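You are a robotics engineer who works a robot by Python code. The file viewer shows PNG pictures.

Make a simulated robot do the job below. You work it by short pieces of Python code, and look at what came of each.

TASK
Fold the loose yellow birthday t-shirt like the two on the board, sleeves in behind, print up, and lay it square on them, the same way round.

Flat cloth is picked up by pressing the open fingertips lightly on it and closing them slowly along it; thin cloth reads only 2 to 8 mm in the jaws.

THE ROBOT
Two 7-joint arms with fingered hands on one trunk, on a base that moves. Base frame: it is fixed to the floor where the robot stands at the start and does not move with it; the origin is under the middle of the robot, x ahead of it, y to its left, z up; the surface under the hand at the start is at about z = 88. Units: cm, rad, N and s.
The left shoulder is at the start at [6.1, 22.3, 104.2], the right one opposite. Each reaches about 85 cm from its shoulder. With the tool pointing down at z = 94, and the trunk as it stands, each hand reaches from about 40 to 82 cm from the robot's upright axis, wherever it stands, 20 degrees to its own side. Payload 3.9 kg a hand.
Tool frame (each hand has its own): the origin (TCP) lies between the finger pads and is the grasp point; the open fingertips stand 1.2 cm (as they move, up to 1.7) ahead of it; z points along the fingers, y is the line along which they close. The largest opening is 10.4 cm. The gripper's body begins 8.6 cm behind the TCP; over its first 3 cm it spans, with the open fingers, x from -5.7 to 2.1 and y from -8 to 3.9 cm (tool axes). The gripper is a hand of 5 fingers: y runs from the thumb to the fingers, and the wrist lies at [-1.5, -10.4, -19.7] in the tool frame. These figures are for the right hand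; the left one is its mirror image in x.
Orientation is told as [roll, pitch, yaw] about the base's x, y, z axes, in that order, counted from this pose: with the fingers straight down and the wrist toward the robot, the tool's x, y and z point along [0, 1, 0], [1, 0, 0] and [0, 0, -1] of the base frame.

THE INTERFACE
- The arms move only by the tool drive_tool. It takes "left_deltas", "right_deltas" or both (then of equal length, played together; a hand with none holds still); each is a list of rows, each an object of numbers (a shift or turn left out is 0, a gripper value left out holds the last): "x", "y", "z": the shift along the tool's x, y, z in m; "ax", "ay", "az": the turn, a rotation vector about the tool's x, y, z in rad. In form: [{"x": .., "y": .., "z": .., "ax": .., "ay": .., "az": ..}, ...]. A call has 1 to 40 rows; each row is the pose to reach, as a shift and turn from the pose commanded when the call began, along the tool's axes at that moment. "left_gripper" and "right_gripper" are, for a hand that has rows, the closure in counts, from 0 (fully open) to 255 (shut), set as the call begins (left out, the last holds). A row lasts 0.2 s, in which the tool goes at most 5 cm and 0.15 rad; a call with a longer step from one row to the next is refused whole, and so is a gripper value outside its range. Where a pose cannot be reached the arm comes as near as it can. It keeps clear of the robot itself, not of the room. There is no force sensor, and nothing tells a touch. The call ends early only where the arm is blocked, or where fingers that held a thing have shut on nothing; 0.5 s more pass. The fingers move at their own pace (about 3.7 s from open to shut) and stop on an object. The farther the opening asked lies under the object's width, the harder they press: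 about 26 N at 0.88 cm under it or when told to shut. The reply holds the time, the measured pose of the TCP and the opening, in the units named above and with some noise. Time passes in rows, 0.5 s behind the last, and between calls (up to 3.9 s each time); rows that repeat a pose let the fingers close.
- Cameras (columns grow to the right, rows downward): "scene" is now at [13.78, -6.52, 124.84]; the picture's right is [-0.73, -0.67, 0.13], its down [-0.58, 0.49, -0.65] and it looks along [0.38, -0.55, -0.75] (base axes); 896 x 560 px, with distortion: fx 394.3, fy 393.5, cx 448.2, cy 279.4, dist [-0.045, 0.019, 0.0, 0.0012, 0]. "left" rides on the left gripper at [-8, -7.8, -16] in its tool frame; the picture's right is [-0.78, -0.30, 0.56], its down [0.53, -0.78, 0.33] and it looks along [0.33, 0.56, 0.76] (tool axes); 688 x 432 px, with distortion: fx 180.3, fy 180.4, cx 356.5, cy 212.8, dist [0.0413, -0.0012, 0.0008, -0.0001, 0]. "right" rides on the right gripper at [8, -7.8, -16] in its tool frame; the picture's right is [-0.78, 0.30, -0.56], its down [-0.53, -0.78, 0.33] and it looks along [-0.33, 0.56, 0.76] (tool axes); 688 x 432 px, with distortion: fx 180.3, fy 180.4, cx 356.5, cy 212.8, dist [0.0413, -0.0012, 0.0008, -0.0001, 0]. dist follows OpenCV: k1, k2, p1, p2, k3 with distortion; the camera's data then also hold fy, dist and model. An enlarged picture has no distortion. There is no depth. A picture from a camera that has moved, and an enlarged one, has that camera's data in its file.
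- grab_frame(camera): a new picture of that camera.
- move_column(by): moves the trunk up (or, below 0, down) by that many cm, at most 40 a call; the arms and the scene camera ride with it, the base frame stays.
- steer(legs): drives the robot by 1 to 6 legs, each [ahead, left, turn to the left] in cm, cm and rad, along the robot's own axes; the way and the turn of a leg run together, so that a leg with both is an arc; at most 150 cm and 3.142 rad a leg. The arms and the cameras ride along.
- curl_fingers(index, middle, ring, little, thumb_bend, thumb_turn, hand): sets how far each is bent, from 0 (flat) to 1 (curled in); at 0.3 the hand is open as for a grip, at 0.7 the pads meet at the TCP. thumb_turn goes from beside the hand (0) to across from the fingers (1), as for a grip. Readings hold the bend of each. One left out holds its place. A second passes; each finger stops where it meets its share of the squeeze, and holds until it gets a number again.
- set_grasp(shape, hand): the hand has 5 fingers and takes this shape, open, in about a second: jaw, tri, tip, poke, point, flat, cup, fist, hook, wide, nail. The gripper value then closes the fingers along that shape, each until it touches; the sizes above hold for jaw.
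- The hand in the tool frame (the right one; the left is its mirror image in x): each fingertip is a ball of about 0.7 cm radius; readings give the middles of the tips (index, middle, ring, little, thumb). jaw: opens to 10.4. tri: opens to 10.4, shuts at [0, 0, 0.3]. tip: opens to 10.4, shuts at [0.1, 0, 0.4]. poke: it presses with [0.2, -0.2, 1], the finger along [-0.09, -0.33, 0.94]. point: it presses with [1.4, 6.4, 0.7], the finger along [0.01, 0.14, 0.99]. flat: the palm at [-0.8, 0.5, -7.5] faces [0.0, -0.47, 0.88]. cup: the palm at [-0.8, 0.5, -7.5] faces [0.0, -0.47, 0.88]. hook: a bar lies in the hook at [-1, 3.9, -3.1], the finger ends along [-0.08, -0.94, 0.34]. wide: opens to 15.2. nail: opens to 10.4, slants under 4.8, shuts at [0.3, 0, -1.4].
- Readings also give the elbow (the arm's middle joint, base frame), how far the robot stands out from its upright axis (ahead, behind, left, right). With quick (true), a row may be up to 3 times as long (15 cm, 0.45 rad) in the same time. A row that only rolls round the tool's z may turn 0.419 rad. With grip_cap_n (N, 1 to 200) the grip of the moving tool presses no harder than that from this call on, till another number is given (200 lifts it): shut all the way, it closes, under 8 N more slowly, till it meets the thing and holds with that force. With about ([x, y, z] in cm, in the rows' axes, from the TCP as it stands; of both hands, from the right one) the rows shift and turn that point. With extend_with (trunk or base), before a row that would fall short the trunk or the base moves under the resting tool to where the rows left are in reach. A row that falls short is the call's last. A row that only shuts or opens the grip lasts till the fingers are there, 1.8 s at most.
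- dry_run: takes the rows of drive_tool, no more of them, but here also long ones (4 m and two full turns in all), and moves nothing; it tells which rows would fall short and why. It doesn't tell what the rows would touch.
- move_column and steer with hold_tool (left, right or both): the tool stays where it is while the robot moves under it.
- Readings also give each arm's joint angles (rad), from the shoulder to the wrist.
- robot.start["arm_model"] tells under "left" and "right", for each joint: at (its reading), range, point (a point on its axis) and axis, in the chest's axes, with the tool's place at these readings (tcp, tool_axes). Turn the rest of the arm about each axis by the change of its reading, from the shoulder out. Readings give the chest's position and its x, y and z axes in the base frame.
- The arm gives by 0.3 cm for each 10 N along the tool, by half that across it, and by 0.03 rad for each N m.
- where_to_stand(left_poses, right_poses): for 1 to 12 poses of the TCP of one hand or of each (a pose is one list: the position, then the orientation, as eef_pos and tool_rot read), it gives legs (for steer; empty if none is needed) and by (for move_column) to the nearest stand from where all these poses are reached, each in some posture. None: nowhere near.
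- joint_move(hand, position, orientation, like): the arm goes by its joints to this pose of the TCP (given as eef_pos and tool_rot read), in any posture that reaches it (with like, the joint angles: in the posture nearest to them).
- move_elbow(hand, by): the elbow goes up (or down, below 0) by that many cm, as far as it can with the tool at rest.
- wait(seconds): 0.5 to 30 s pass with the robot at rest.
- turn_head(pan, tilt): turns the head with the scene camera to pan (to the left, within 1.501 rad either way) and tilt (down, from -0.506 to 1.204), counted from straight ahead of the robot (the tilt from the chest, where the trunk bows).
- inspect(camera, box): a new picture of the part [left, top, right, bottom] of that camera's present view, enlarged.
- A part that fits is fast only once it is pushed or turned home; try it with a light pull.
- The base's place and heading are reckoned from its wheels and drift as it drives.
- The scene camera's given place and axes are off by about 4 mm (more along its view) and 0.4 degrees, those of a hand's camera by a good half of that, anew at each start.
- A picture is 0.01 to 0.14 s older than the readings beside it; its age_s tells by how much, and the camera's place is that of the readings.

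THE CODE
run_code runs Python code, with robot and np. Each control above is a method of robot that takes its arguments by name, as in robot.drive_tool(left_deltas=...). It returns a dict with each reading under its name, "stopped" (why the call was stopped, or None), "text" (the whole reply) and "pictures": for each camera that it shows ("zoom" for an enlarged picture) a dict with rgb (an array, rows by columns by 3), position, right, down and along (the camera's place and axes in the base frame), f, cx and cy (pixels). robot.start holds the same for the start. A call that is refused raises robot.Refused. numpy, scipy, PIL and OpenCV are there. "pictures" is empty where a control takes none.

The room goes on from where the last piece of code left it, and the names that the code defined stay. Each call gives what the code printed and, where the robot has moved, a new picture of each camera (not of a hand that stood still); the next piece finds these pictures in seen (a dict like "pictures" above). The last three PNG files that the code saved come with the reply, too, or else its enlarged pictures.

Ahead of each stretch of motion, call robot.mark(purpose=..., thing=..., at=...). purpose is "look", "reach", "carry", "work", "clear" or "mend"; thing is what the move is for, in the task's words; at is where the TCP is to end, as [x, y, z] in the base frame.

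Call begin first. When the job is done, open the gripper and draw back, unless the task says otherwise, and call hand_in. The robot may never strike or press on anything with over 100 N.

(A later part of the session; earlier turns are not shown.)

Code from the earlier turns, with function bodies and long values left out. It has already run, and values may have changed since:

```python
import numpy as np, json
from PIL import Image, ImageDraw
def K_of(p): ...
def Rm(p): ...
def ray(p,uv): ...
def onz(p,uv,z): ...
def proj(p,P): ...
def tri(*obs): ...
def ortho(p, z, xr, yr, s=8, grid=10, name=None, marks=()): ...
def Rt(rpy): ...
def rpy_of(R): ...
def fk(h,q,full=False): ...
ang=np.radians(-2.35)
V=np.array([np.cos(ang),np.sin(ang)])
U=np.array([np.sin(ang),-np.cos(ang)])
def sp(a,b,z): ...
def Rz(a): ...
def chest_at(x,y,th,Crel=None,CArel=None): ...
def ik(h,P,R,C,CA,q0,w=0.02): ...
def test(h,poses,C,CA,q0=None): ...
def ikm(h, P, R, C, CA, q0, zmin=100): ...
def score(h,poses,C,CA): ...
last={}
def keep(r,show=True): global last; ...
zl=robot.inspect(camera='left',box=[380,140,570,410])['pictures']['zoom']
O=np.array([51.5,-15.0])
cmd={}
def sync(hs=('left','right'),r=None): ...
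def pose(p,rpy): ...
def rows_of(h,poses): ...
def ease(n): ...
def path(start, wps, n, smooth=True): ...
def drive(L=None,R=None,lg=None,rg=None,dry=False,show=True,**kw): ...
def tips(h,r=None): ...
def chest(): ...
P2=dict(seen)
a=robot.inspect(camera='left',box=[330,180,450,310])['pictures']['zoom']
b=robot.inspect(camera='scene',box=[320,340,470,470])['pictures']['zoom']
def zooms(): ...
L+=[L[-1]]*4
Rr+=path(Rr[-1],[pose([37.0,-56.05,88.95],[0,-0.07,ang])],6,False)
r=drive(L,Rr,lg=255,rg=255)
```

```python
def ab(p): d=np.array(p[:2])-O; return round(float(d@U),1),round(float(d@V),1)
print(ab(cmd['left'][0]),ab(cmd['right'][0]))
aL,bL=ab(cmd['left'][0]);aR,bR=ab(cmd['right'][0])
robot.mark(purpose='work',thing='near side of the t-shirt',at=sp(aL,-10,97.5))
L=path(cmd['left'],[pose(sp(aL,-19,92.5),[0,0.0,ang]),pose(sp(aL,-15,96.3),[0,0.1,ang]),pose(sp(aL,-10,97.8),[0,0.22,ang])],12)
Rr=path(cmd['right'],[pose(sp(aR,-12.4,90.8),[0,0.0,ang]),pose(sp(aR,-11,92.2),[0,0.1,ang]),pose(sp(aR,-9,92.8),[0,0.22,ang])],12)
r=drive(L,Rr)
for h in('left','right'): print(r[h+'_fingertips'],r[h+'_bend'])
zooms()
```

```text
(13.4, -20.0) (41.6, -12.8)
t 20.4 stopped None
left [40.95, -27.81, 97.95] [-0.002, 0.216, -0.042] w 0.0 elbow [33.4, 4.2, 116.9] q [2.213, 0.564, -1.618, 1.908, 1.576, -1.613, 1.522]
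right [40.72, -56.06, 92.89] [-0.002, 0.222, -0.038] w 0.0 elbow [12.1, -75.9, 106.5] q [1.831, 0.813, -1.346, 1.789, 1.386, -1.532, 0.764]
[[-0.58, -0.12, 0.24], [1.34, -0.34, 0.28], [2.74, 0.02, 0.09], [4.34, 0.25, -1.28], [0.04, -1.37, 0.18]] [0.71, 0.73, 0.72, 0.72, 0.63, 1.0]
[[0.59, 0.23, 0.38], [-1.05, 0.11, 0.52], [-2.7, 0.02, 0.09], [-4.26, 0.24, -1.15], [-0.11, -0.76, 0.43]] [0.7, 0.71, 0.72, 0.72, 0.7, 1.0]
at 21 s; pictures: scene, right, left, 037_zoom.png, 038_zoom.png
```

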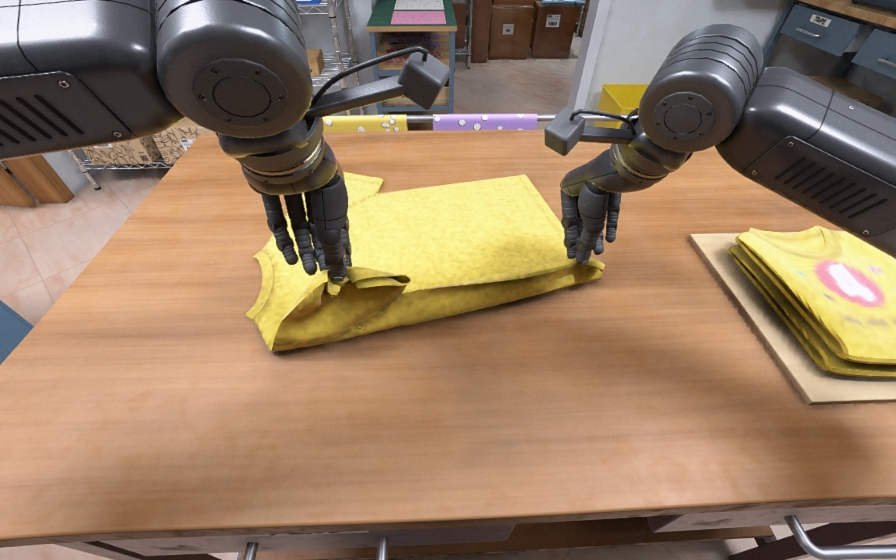

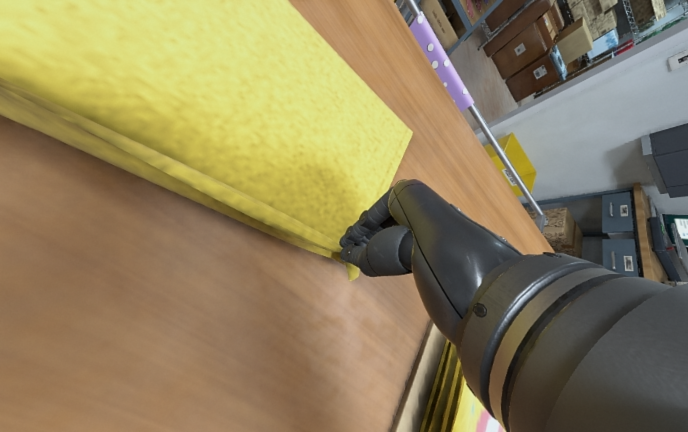

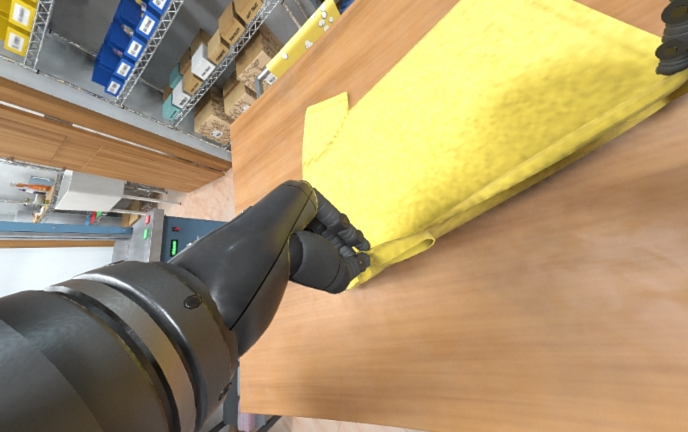

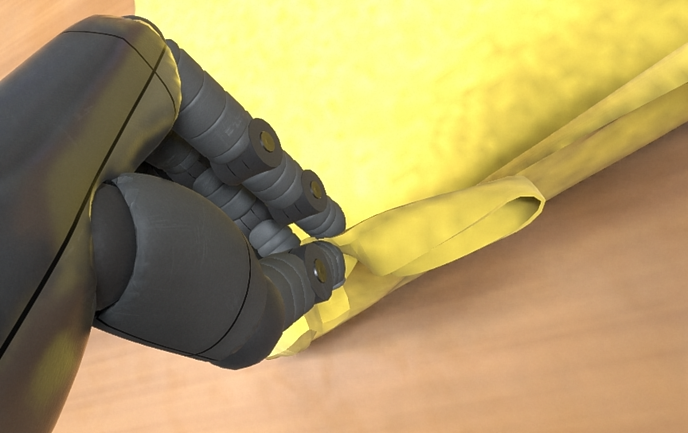

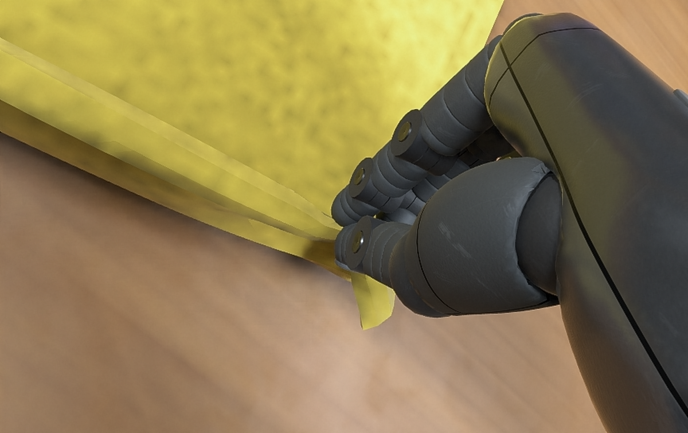

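```python
def guide(I,xr,yr,s,bs=(-8.9,8.9),As=()):
    D=ImageDraw.Draw(I,'RGBA')
    f=lambda p:((yr[1]-p[1])*s,(xr[1]-p[0])*s)
    for b in bs: D.line([f(sp(-3,b,0)),f(sp(48,b,0))],fill=(255,0,0,150))
    for a in As: D.line([f(sp(a,-12,0)),f(sp(a,12,0))],fill=(255,0,0,150))
    return I
def top(p,name,z=88.3,xr=(25,82),yr=(-68,-8),s=14,**k):
    guide(ortho(p,z,xr,yr,s=s,grid=5),xr,yr,s,**k).save(name)
robot.mark(purpose='work',thing='near side of the t-shirt',at=sp(aL,1.0,91.3))
L=path(cmd['left'],[pose(sp(aL,-4.5,96),[0,0.38,ang]),pose(sp(aL,1.0,91.5),[0,0.5,ang])],11)
Rr=path(cmd['right'],[pose(sp(aR,-6.8,92.2),[0,0.38,ang]),pose(sp(aR,-4.8,90.8),[0,0.5,ang])],11)
r=drive(L,Rr)
p=robot.inspect(camera='scene',box=[230,160,650,400])['pictures']['zoom']
top(p,'a.png')
Image.fromarray(p['rgb']).save('b.png')
a,c=zooms();Image.fromarray(np.hstack([a['rgb'],c['rgb']])).save('c.png')
```

```text
t 23.8 stopped None
left [51.93, -28.3, 91.56] [0.0, 0.497, -0.042] w 0.0 elbow [36.3, -0.8, 111.7] q [2.0, 0.421, -1.672, 1.283, 1.658, -1.56, 1.049]
right [44.96, -56.2, 90.86] [0.003, 0.499, -0.037] w 0.0 elbow [18.2, -70.6, 107.0] q [1.833, 0.567, -1.412, 1.318, 1.511, -1.656, 0.548]
at 24 s; pictures: scene, right, left, a.png, b.png, c.png
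```

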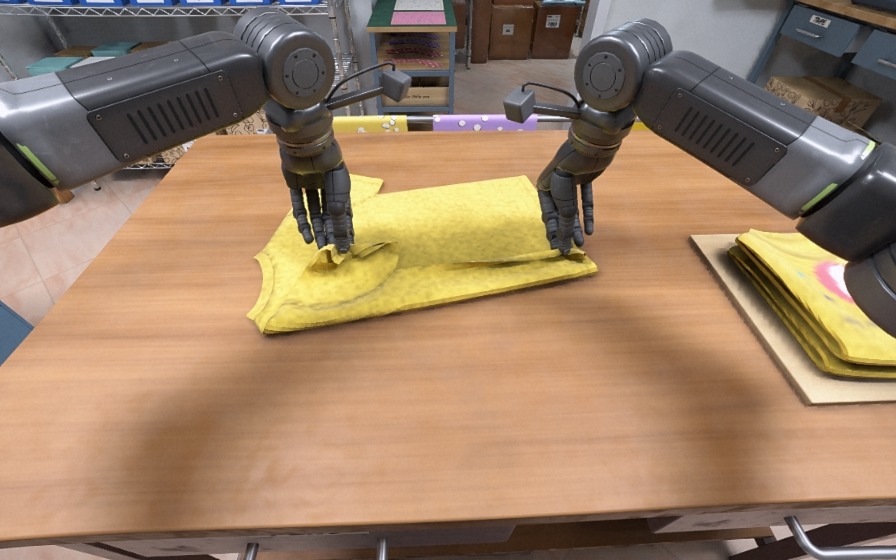

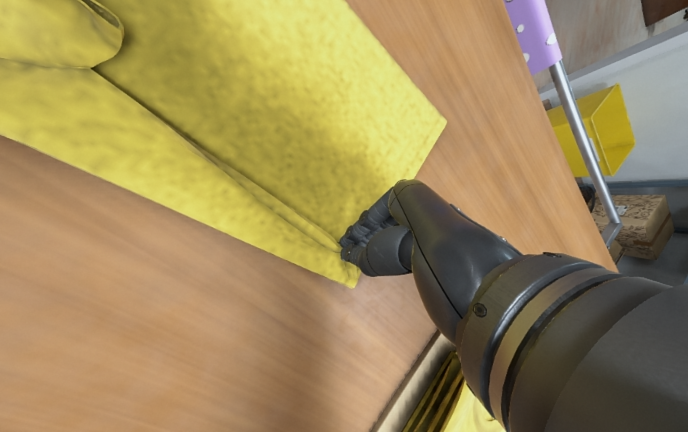

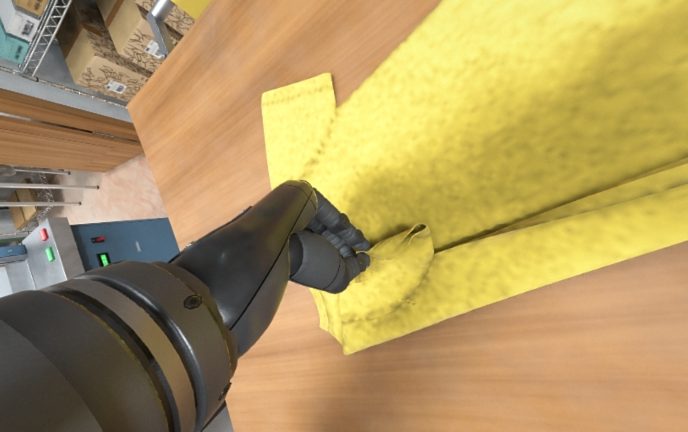

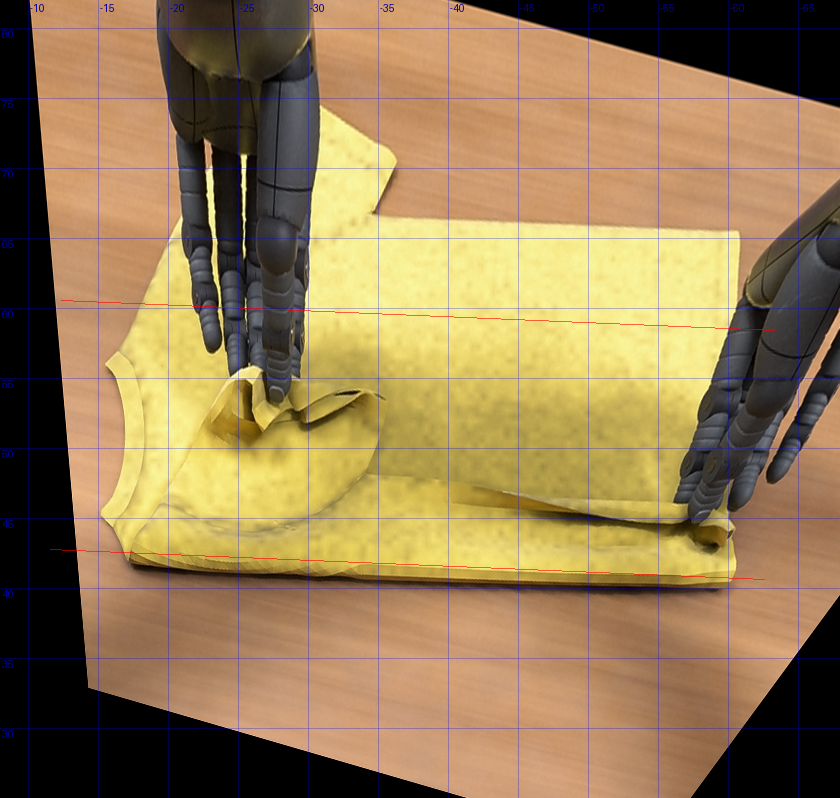

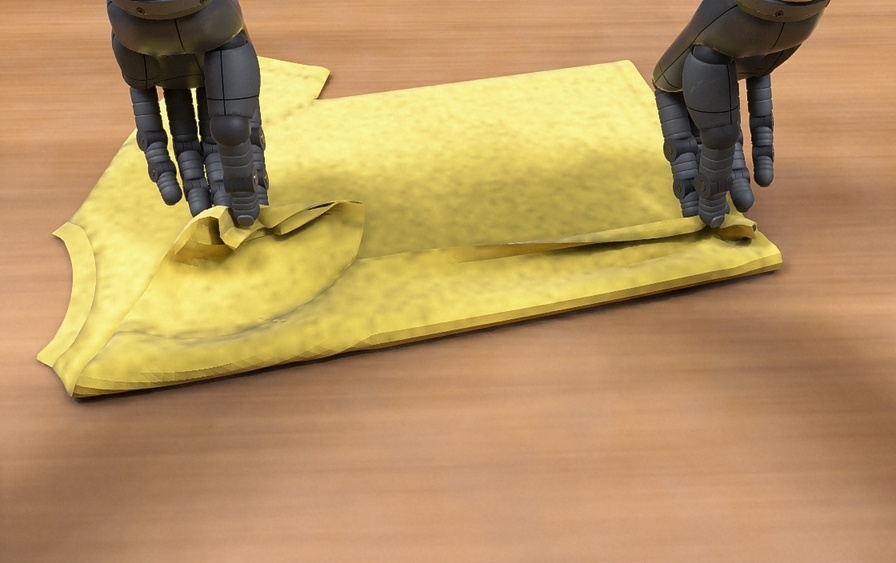

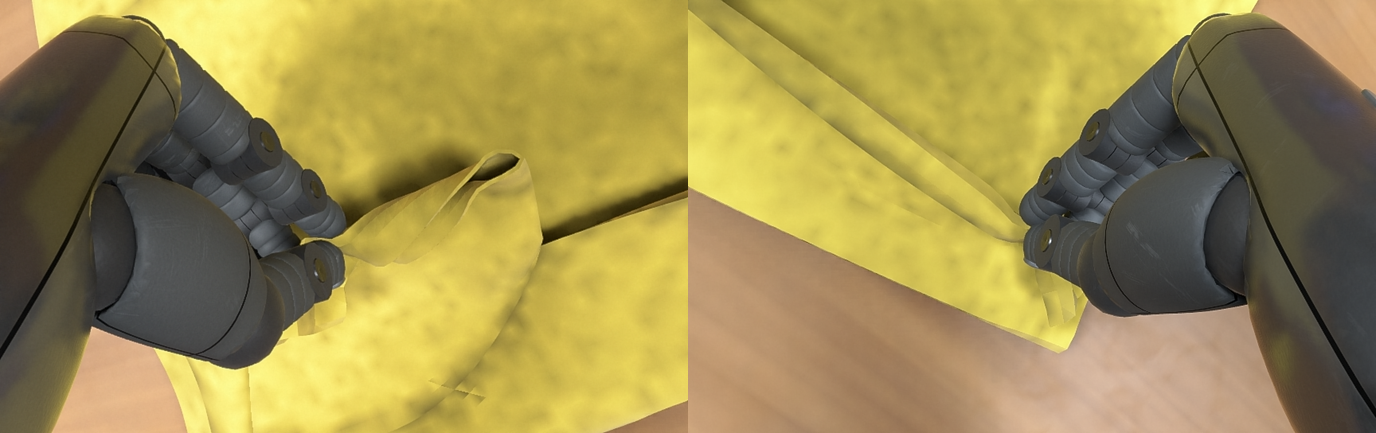

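```python
robot.mark(purpose='clear',thing='near side of the t-shirt',at=sp(aL,9,94.5))
L=path(cmd['left'],[pose(sp(aL,1.3,91.7),[0,0.5,ang])],3,False);L+=path(L[-1],[pose(sp(aL,5,92.5),[0,0.45,ang]),pose(sp(aL,10,94.5),[0,0.3,ang])],9,False)
Rr=path(cmd['right'],[pose(sp(aR,-4.5,91.0),[0,0.5,ang])],3,False);Rr+=path(Rr[-1],[pose(sp(aR,-1,91.6),[0,0.45,ang]),pose(sp(aR,4,93.5),[0,0.3,ang])],9,False)
r=drive(L,Rr,lg=150,rg=168)
robot.mark(purpose='reach',thing='far sleeve and hem corner of the t-shirt',at=sp(aL,21.5,92.5))
L=path(cmd['left'],[pose(sp(aL,16,94.8),[0,0.12,ang]),pose(sp(aL,21.5,92.5),[0,0,ang])],8)
Rr=path(cmd['right'],[pose(sp(aR,9,94),[0,0.12,ang]),pose(sp(aR,13.8,92.5),[0,0,ang])],8)
r=drive(L,Rr)
p=robot.inspect(camera='scene',box=[230,160,650,400])['pictures']['zoom']
top(p,'a.png')
Image.fromarray(p['rgb']).save('b.png')
a,c=zooms();Image.fromarray(np.hstack([a['rgb'],c['rgb']])).save('c.png')
```

```text
t 27.3 stopped None
left [60.87, -28.67, 94.54] [0.002, 0.304, -0.044] w 4.32 elbow [36.5, -4.6, 112.3] q [2.012, 0.305, -1.662, 0.972, 1.522, -1.477, 0.857]
right [53.8, -56.58, 93.52] [-0.002, 0.302, -0.037] w 3.52 elbow [21.3, -66.6, 108.1] q [1.862, 0.412, -1.379, 1.016, 1.398, -1.508, 0.394]
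t 30.2 stopped None
left [72.44, -29.17, 92.54] [-0.002, 0.002, -0.04] w 4.32 elbow [36.6, -10.3, 109.6] q [1.925, 0.134, -1.709, 0.557, 1.368, -1.134, 0.686]
right [63.53, -57.01, 92.52] [0.0, 0.007, -0.035] w 3.52 elbow [23.4, -63.2, 106.9] q [1.826, 0.29, -1.381, 0.77, 1.288, -1.15, 0.297]
at 30 s; pictures: scene, right, left, a.png, b.png, c.png
```

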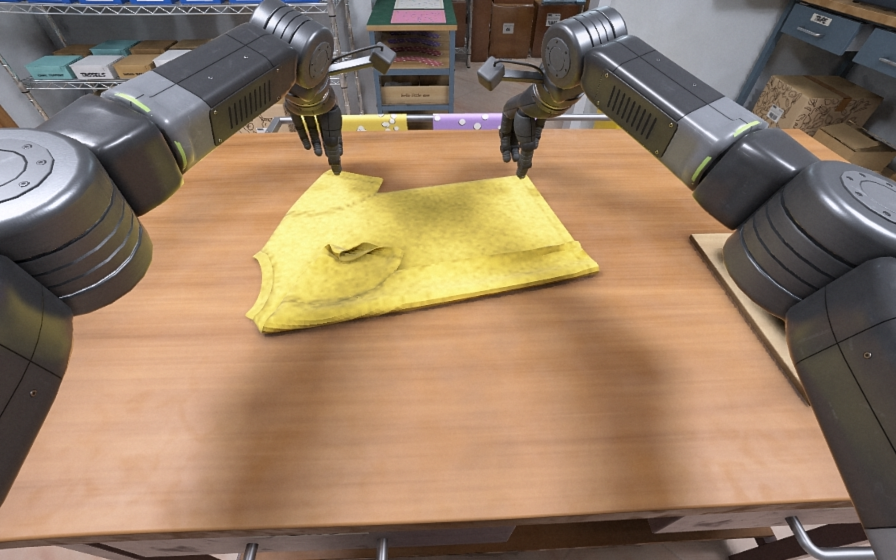

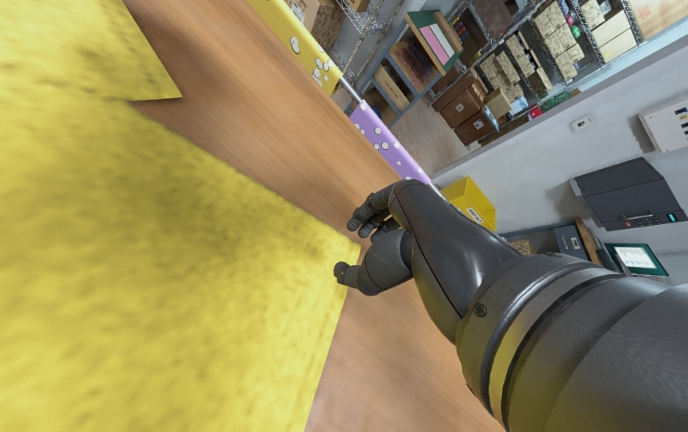

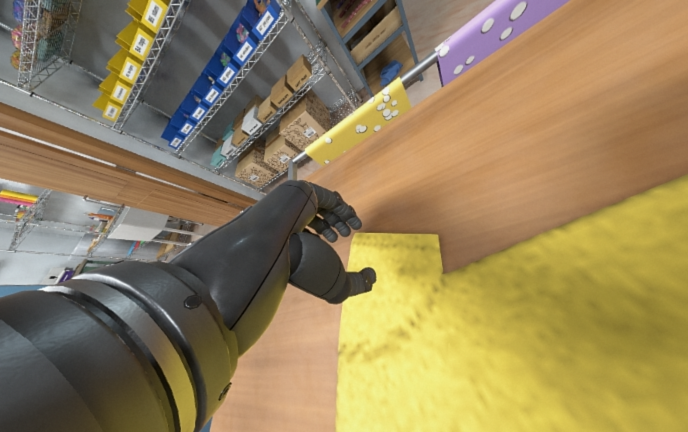

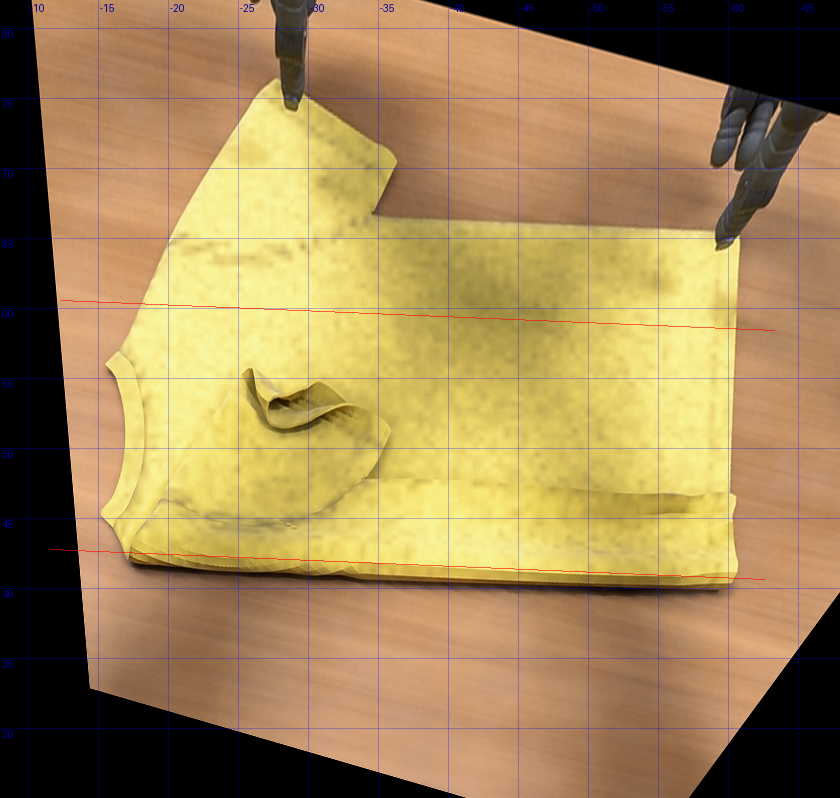

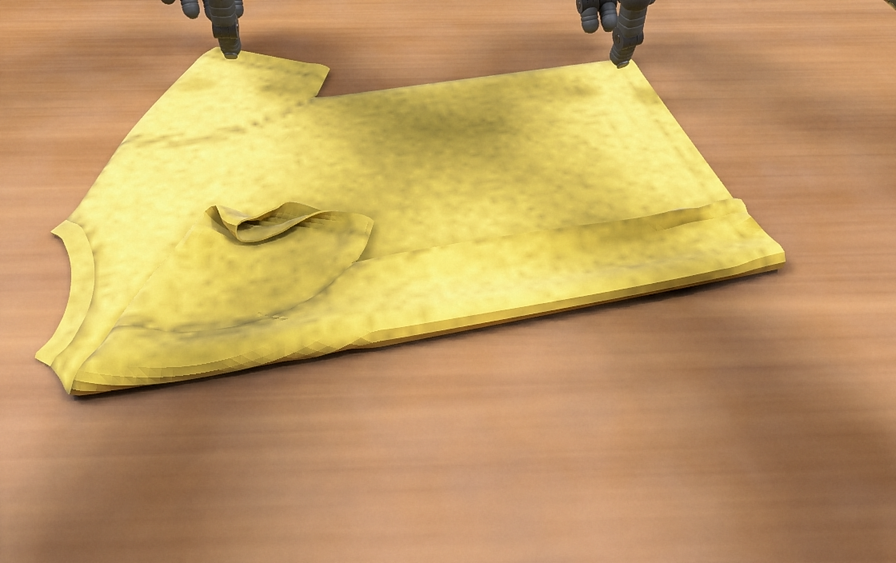

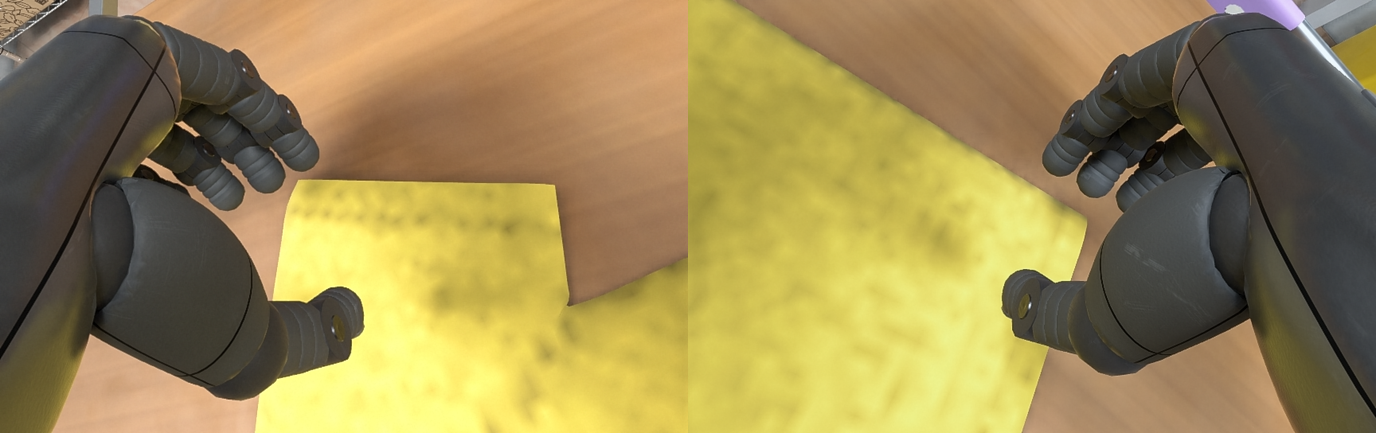

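```python
p1=robot.inspect(camera='scene',box=[300,220,420,295])['pictures']['zoom']
p2=robot.inspect(camera='scene',box=[490,215,610,290])['pictures']['zoom']
print(last['chest position'],last['robot x, y, heading'],p1['position'])
```

```text
[-3.97, -25.96, 104.79] [-6.39, -25.16, -0.238] [ 10.35 -29.9  125.15]
at 30 s; pictures: 051_zoom.png, 052_zoom.png
```

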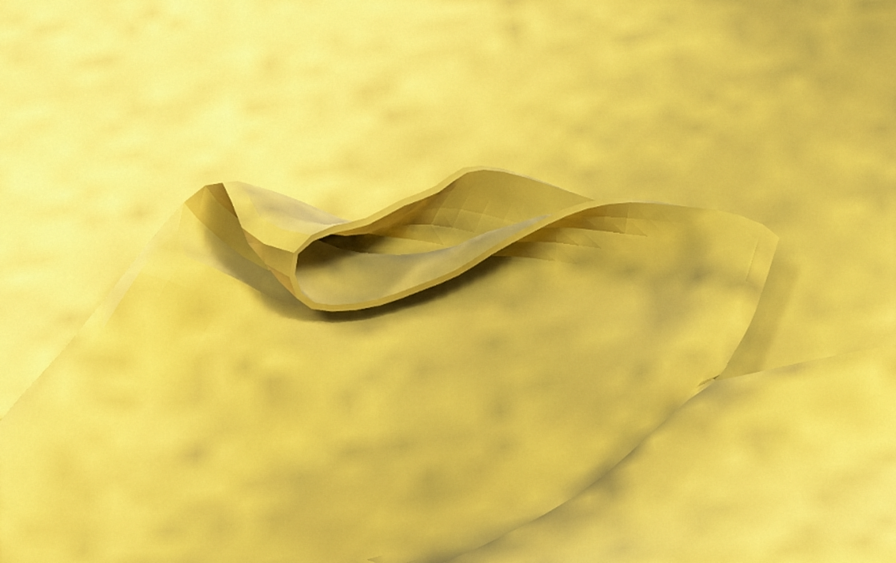

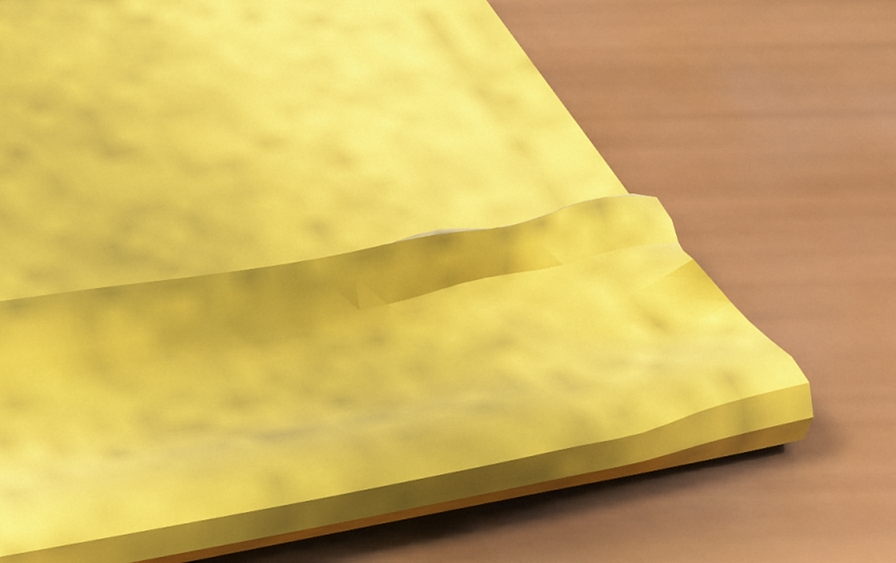

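```python
robot.mark(purpose='mend',thing='turned-up cuff of the near sleeve',at=sp(13.8,6,90.8))
L=path(cmd['left'],[pose(sp(13.6,10,95.3),[0,0.1,ang]),pose(sp(13.8,-2,94.8),[0,0.25,ang]),pose(sp(13.8,-5.5,93),[0,0.25,ang]),pose(sp(13.8,-5.2,90.9),[0,0.25,ang])],13)
L+=path(L[-1],[pose(sp(13.6,5.5,90.8),[0,0.25,ang])],13,False)
L+=path(L[-1],[pose(sp(13.6,11,93),[0,0.18,ang]),pose(sp(13.4,21.8,92.5),[0,0.03,ang])],8)
r=drive(L=L)
p=robot.inspect(camera='scene',box=[230,160,650,400])['pictures']['zoom']
top(p,'a.png')
p1=robot.inspect(camera='scene',box=[280,205,430,300])['pictures']['zoom']
Image.fromarray(p1['rgb']).save('b.png')
```

```text
t 38.2 stopped None
left [72.7, -29.17, 92.67] [0.0, 0.033, -0.044] w 4.32 elbow [36.2, -12.6, 109.3] q [1.918, 0.063, -1.679, 0.396, 1.403, -1.157, 0.576]
right [63.59, -57.03, 92.48] [0.0, 0.007, -0.035] w 3.52 elbow [23.5, -63.1, 106.8] q [1.827, 0.288, -1.379, 0.766, 1.288, -1.152, 0.293]
at 38 s; pictures: scene, a.png, b.png
```

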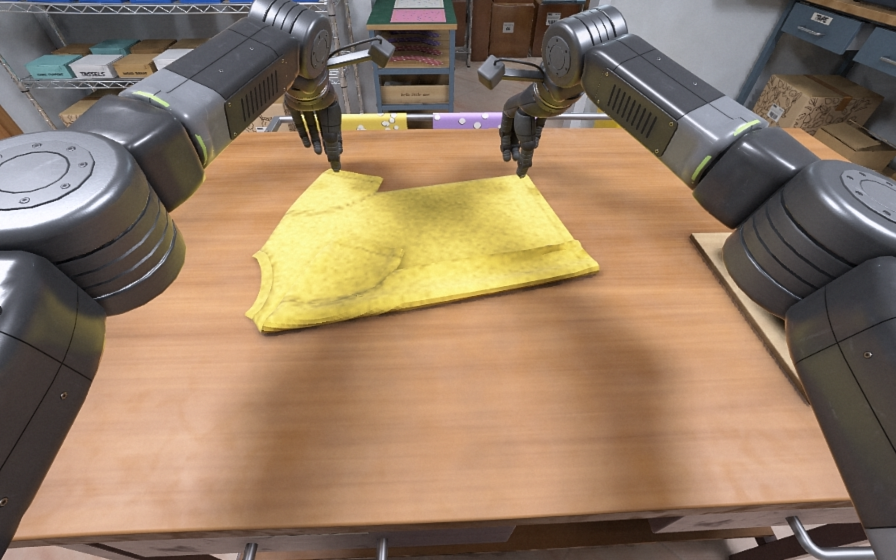

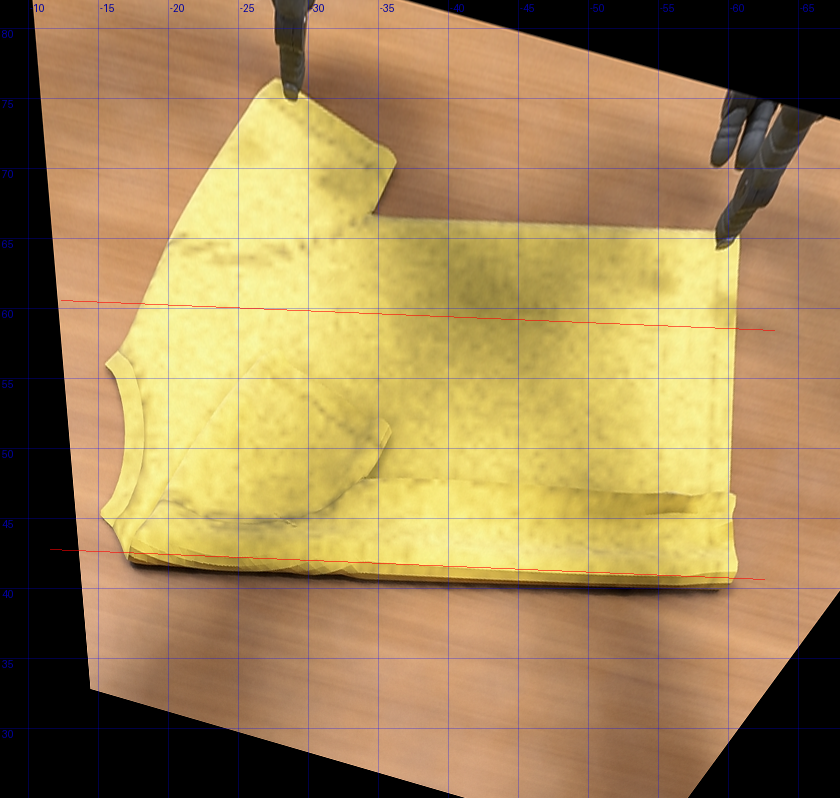

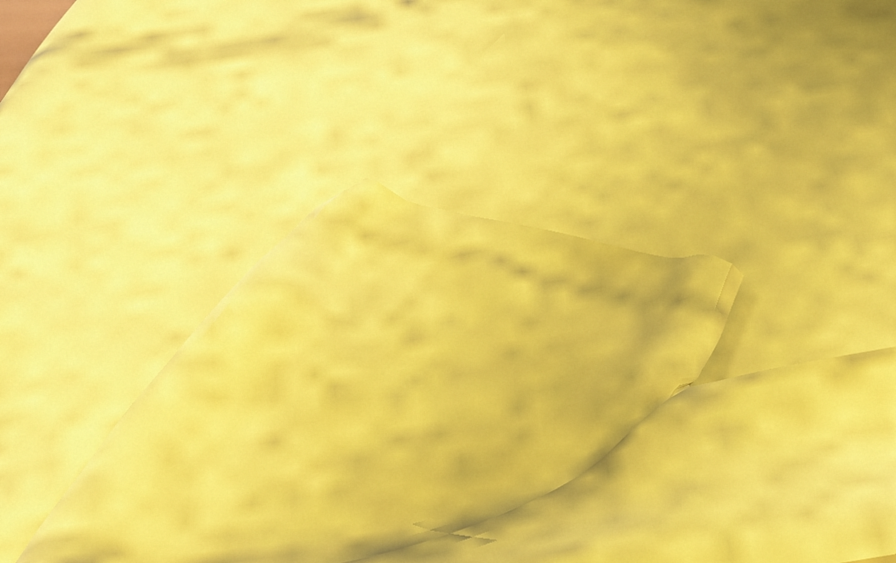

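```python
pl=robot.grab_frame(camera='left')['pictures']['left'];pr=robot.grab_frame(camera='right')['pictures']['right']
A=ortho(pl,88.2,(58,82),(-42,-18),s=25,grid=2,marks=tips('left'));B=ortho(pr,88.2,(50,74),(-68,-44),s=25,grid=2,marks=tips('right'))
Image.fromarray(np.hstack([np.array(A),np.array(B)])).save('a.png')
print(tips('left').round(1),tips('right').round(1))
```

```text
[[ 75.6 -29.9  92.1]
 [ 75.6 -28.1  92.1]
 [ 75.7 -26.6  92.7]
 [ 76.  -25.   93.7]
 [ 69.7 -29.1  92.4]] [[ 66.  -56.6  92.1]
 [ 66.  -58.2  92.1]
 [ 66.  -59.9  92.5]
 [ 66.2 -61.4  93.6]
 [ 61.  -57.   92.2]]
at 38 s; pictures: a.png
```

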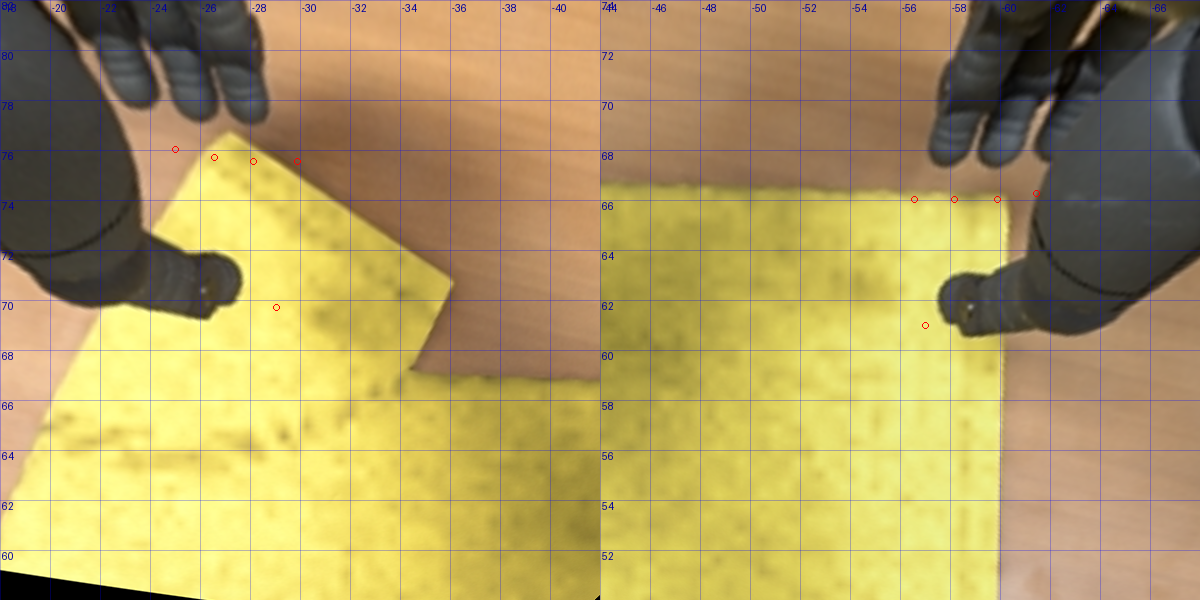

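```python
robot.mark(purpose='reach',thing='far sleeve and hem corner of the t-shirt',at=[72.8,-29.9,89.0])
L=path(cmd['left'],[pose([72.8,-29.9,90.3],[0,0.03,-0.2]),pose([72.8,-29.9,88.95],[0,0.03,-0.2])],7)
Rr=path(cmd['right'],[pose([64.0,-57.0,90.3],[0,0.04,ang]),pose([64.0,-57.0,88.95],[0,0.04,ang])],7)
r=drive(L,Rr,lg=170,rg=176)
for h in('left','right'): print(tips(h).round(2))
a0,c0=zooms()
ok=all(last[h+'_eef_pos'][2]>89.08 for h in('left','right'))
print('touch',ok)
if ok:
    robot.mark(purpose='work',thing='far side of the t-shirt',at=[71.6,-29.7,89.0])
    L=path(cmd['left'],[pose([71.6,-29.65,88.95],[0,0.03,-0.2])],7,False);L+=[L[-1]]*4
    Rr=path(cmd['right'],[pose([62.9,-56.95,88.95],[0,0.04,ang])],7,False)
    r=drive(L,Rr,lg=255,rg=255)
    for h in('left','right'): print(r[h+'_fingertips'],r[h+'_bend'])
a,c=zooms();Image.fromarray(np.vstack([np.hstack([a0['rgb'],c0['rgb']]),np.hstack([a['rgb'],c['rgb']])])).save('c.png')
```

```text
t 40.1 stopped None
left [72.71, -29.77, 89.33] [-0.005, 0.028, -0.197] w 3.36 elbow [36.8, -11.3, 107.3] q [1.854, 0.106, -1.632, 0.454, 1.414, -1.066, 0.442]
right [64.03, -56.87, 89.42] [0.003, 0.031, -0.035] w 3.24 elbow [24.2, -61.9, 105.4] q [1.78, 0.246, -1.372, 0.688, 1.283, -1.122, 0.257]
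[[ 74.94 -30.84  88.88]
 [ 75.35 -29.2   88.84]
 [ 75.69 -27.61  89.29]
 [ 76.23 -26.12  90.39]
 [ 70.24 -29.25  89.1 ]]
[[ 66.3  -56.36  88.97]
 [ 66.33 -58.01  89.02]
 [ 66.16 -59.73  89.37]
 [ 66.52 -61.29  90.55]
 [ 61.65 -56.81  89.16]]
touch True
t 42.6 stopped None
left [71.42, -29.44, 89.27] [-0.005, 0.031, -0.197] w 0.0 elbow [37.1, -8.5, 108.2] q [1.887, 0.192, -1.721, 0.641, 1.442, -1.061, 0.559]
right [62.89, -56.81, 89.45] [0.002, 0.035, -0.035] w 0.0 elbow [23.4, -63.5, 105.2] q [1.775, 0.3, -1.377, 0.796, 1.267, -1.141, 0.312]
[[-0.73, 0.37, 0.46], [1.0, 0.29, 0.43], [2.73, 0.02, -0.07], [4.39, 0.28, -1.26], [-0.05, -0.9, 0.39]] [0.69, 0.71, 0.72, 0.72, 0.7, 1.0]
[[0.64, 0.57, 0.48], [-1.04, 0.4, 0.34], [-2.78, 0.04, 0.13], [-4.2, 0.15, -1.24], [0.14, -0.62, 0.29]] [0.69, 0.71, 0.72, 0.72, 0.7, 1.0]
at 43 s; pictures: scene, right, left, c.png
```

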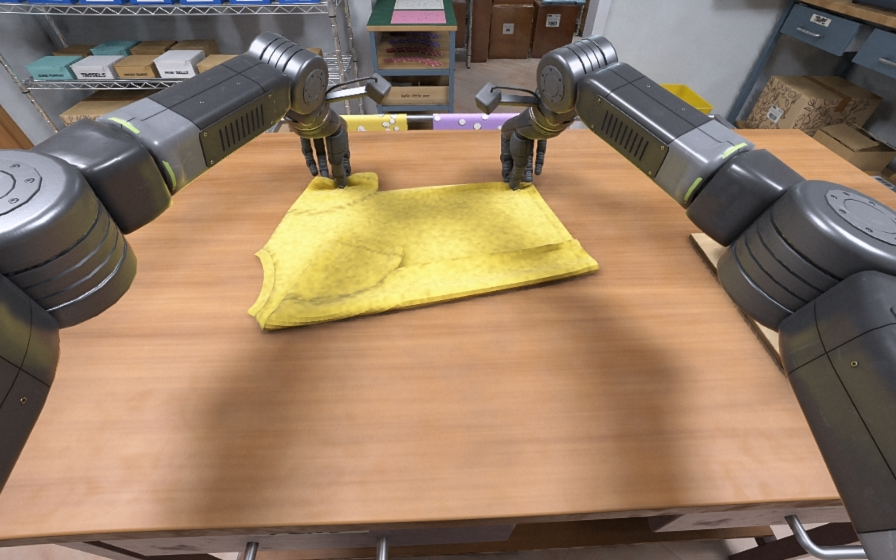

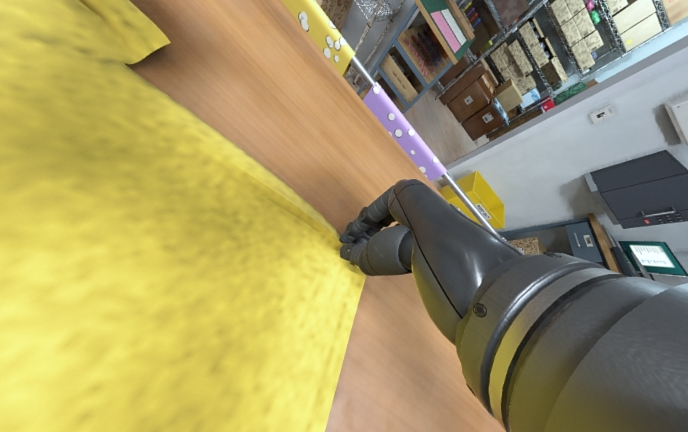

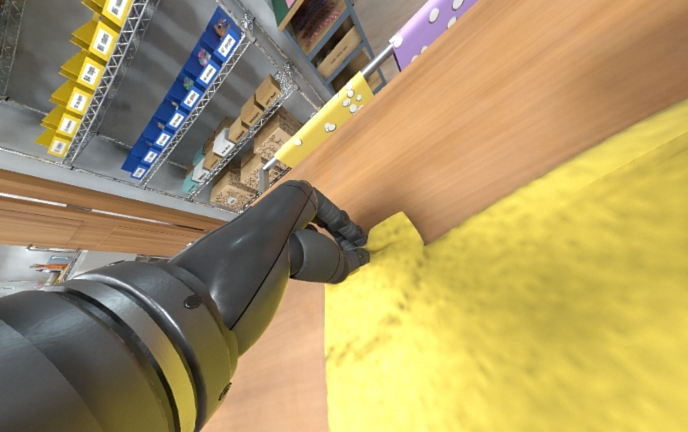

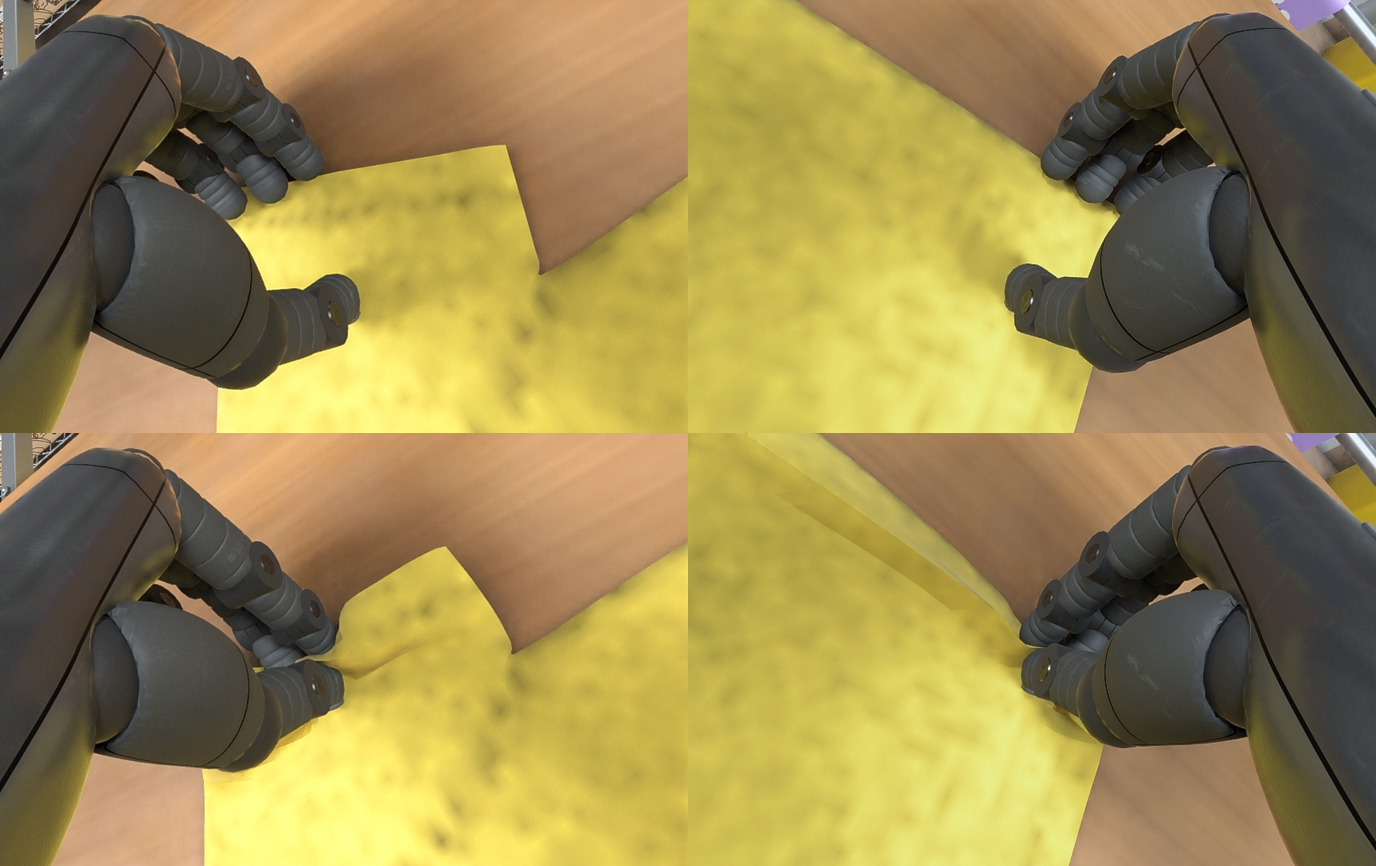

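```python
aL,bL=ab(cmd['left'][0]);aR,bR=ab(cmd['right'][0]);print(aL,bL,aR,bR)
robot.mark(purpose='work',thing='far side of the t-shirt',at=sp(aL,-0.3,91.8))
L=path(cmd['left'],[pose(sp(aL,19.3,92.5),[0,0.0,-0.18]),pose(sp(aL,15.3,96.3),[0,-0.08,-0.12]),pose(sp(aL,10,97.8),[0,-0.18,-0.04]),pose(sp(aL,5,96),[0,-0.3,0.03]),pose(sp(aL,-0.3,91.8),[0,-0.4,0.08])],22)
Rr=path(cmd['right'],[pose(sp(aR,12.7,90.8),[0,0.0,ang]),pose(sp(aR,11.2,92.2),[0,-0.08,ang]),pose(sp(aR,9.2,92.8),[0,-0.18,ang]),pose(sp(aR,7,92.2),[0,-0.3,ang]),pose(sp(aR,5.2,90.9),[0,-0.4,ang])],22)
r=drive(L,Rr)
p=robot.inspect(camera='scene',box=[230,160,650,400])['pictures']['zoom']
top(p,'a.png')
Image.fromarray(p['rgb']).save('b.png')
a,c=zooms();Image.fromarray(np.hstack([a['rgb'],c['rgb']])).save('c.png')
```

```text
13.8 20.7 41.4 13.1
t 48.3 stopped None
left [50.59, -28.73, 91.89] [-0.002, -0.396, 0.082] w 0.0 elbow [35.2, 0.5, 114.8] q [2.133, 0.45, -1.925, 2.026, 0.808, -1.602, 1.948]
right [54.92, -56.49, 90.91] [0.005, -0.396, -0.04] w 0.0 elbow [13.1, -75.2, 102.4] q [1.667, 0.78, -1.422, 1.726, 0.723, -0.944, 0.981]
at 51 s; pictures: scene, right, left, a.png, b.png, c.png
```

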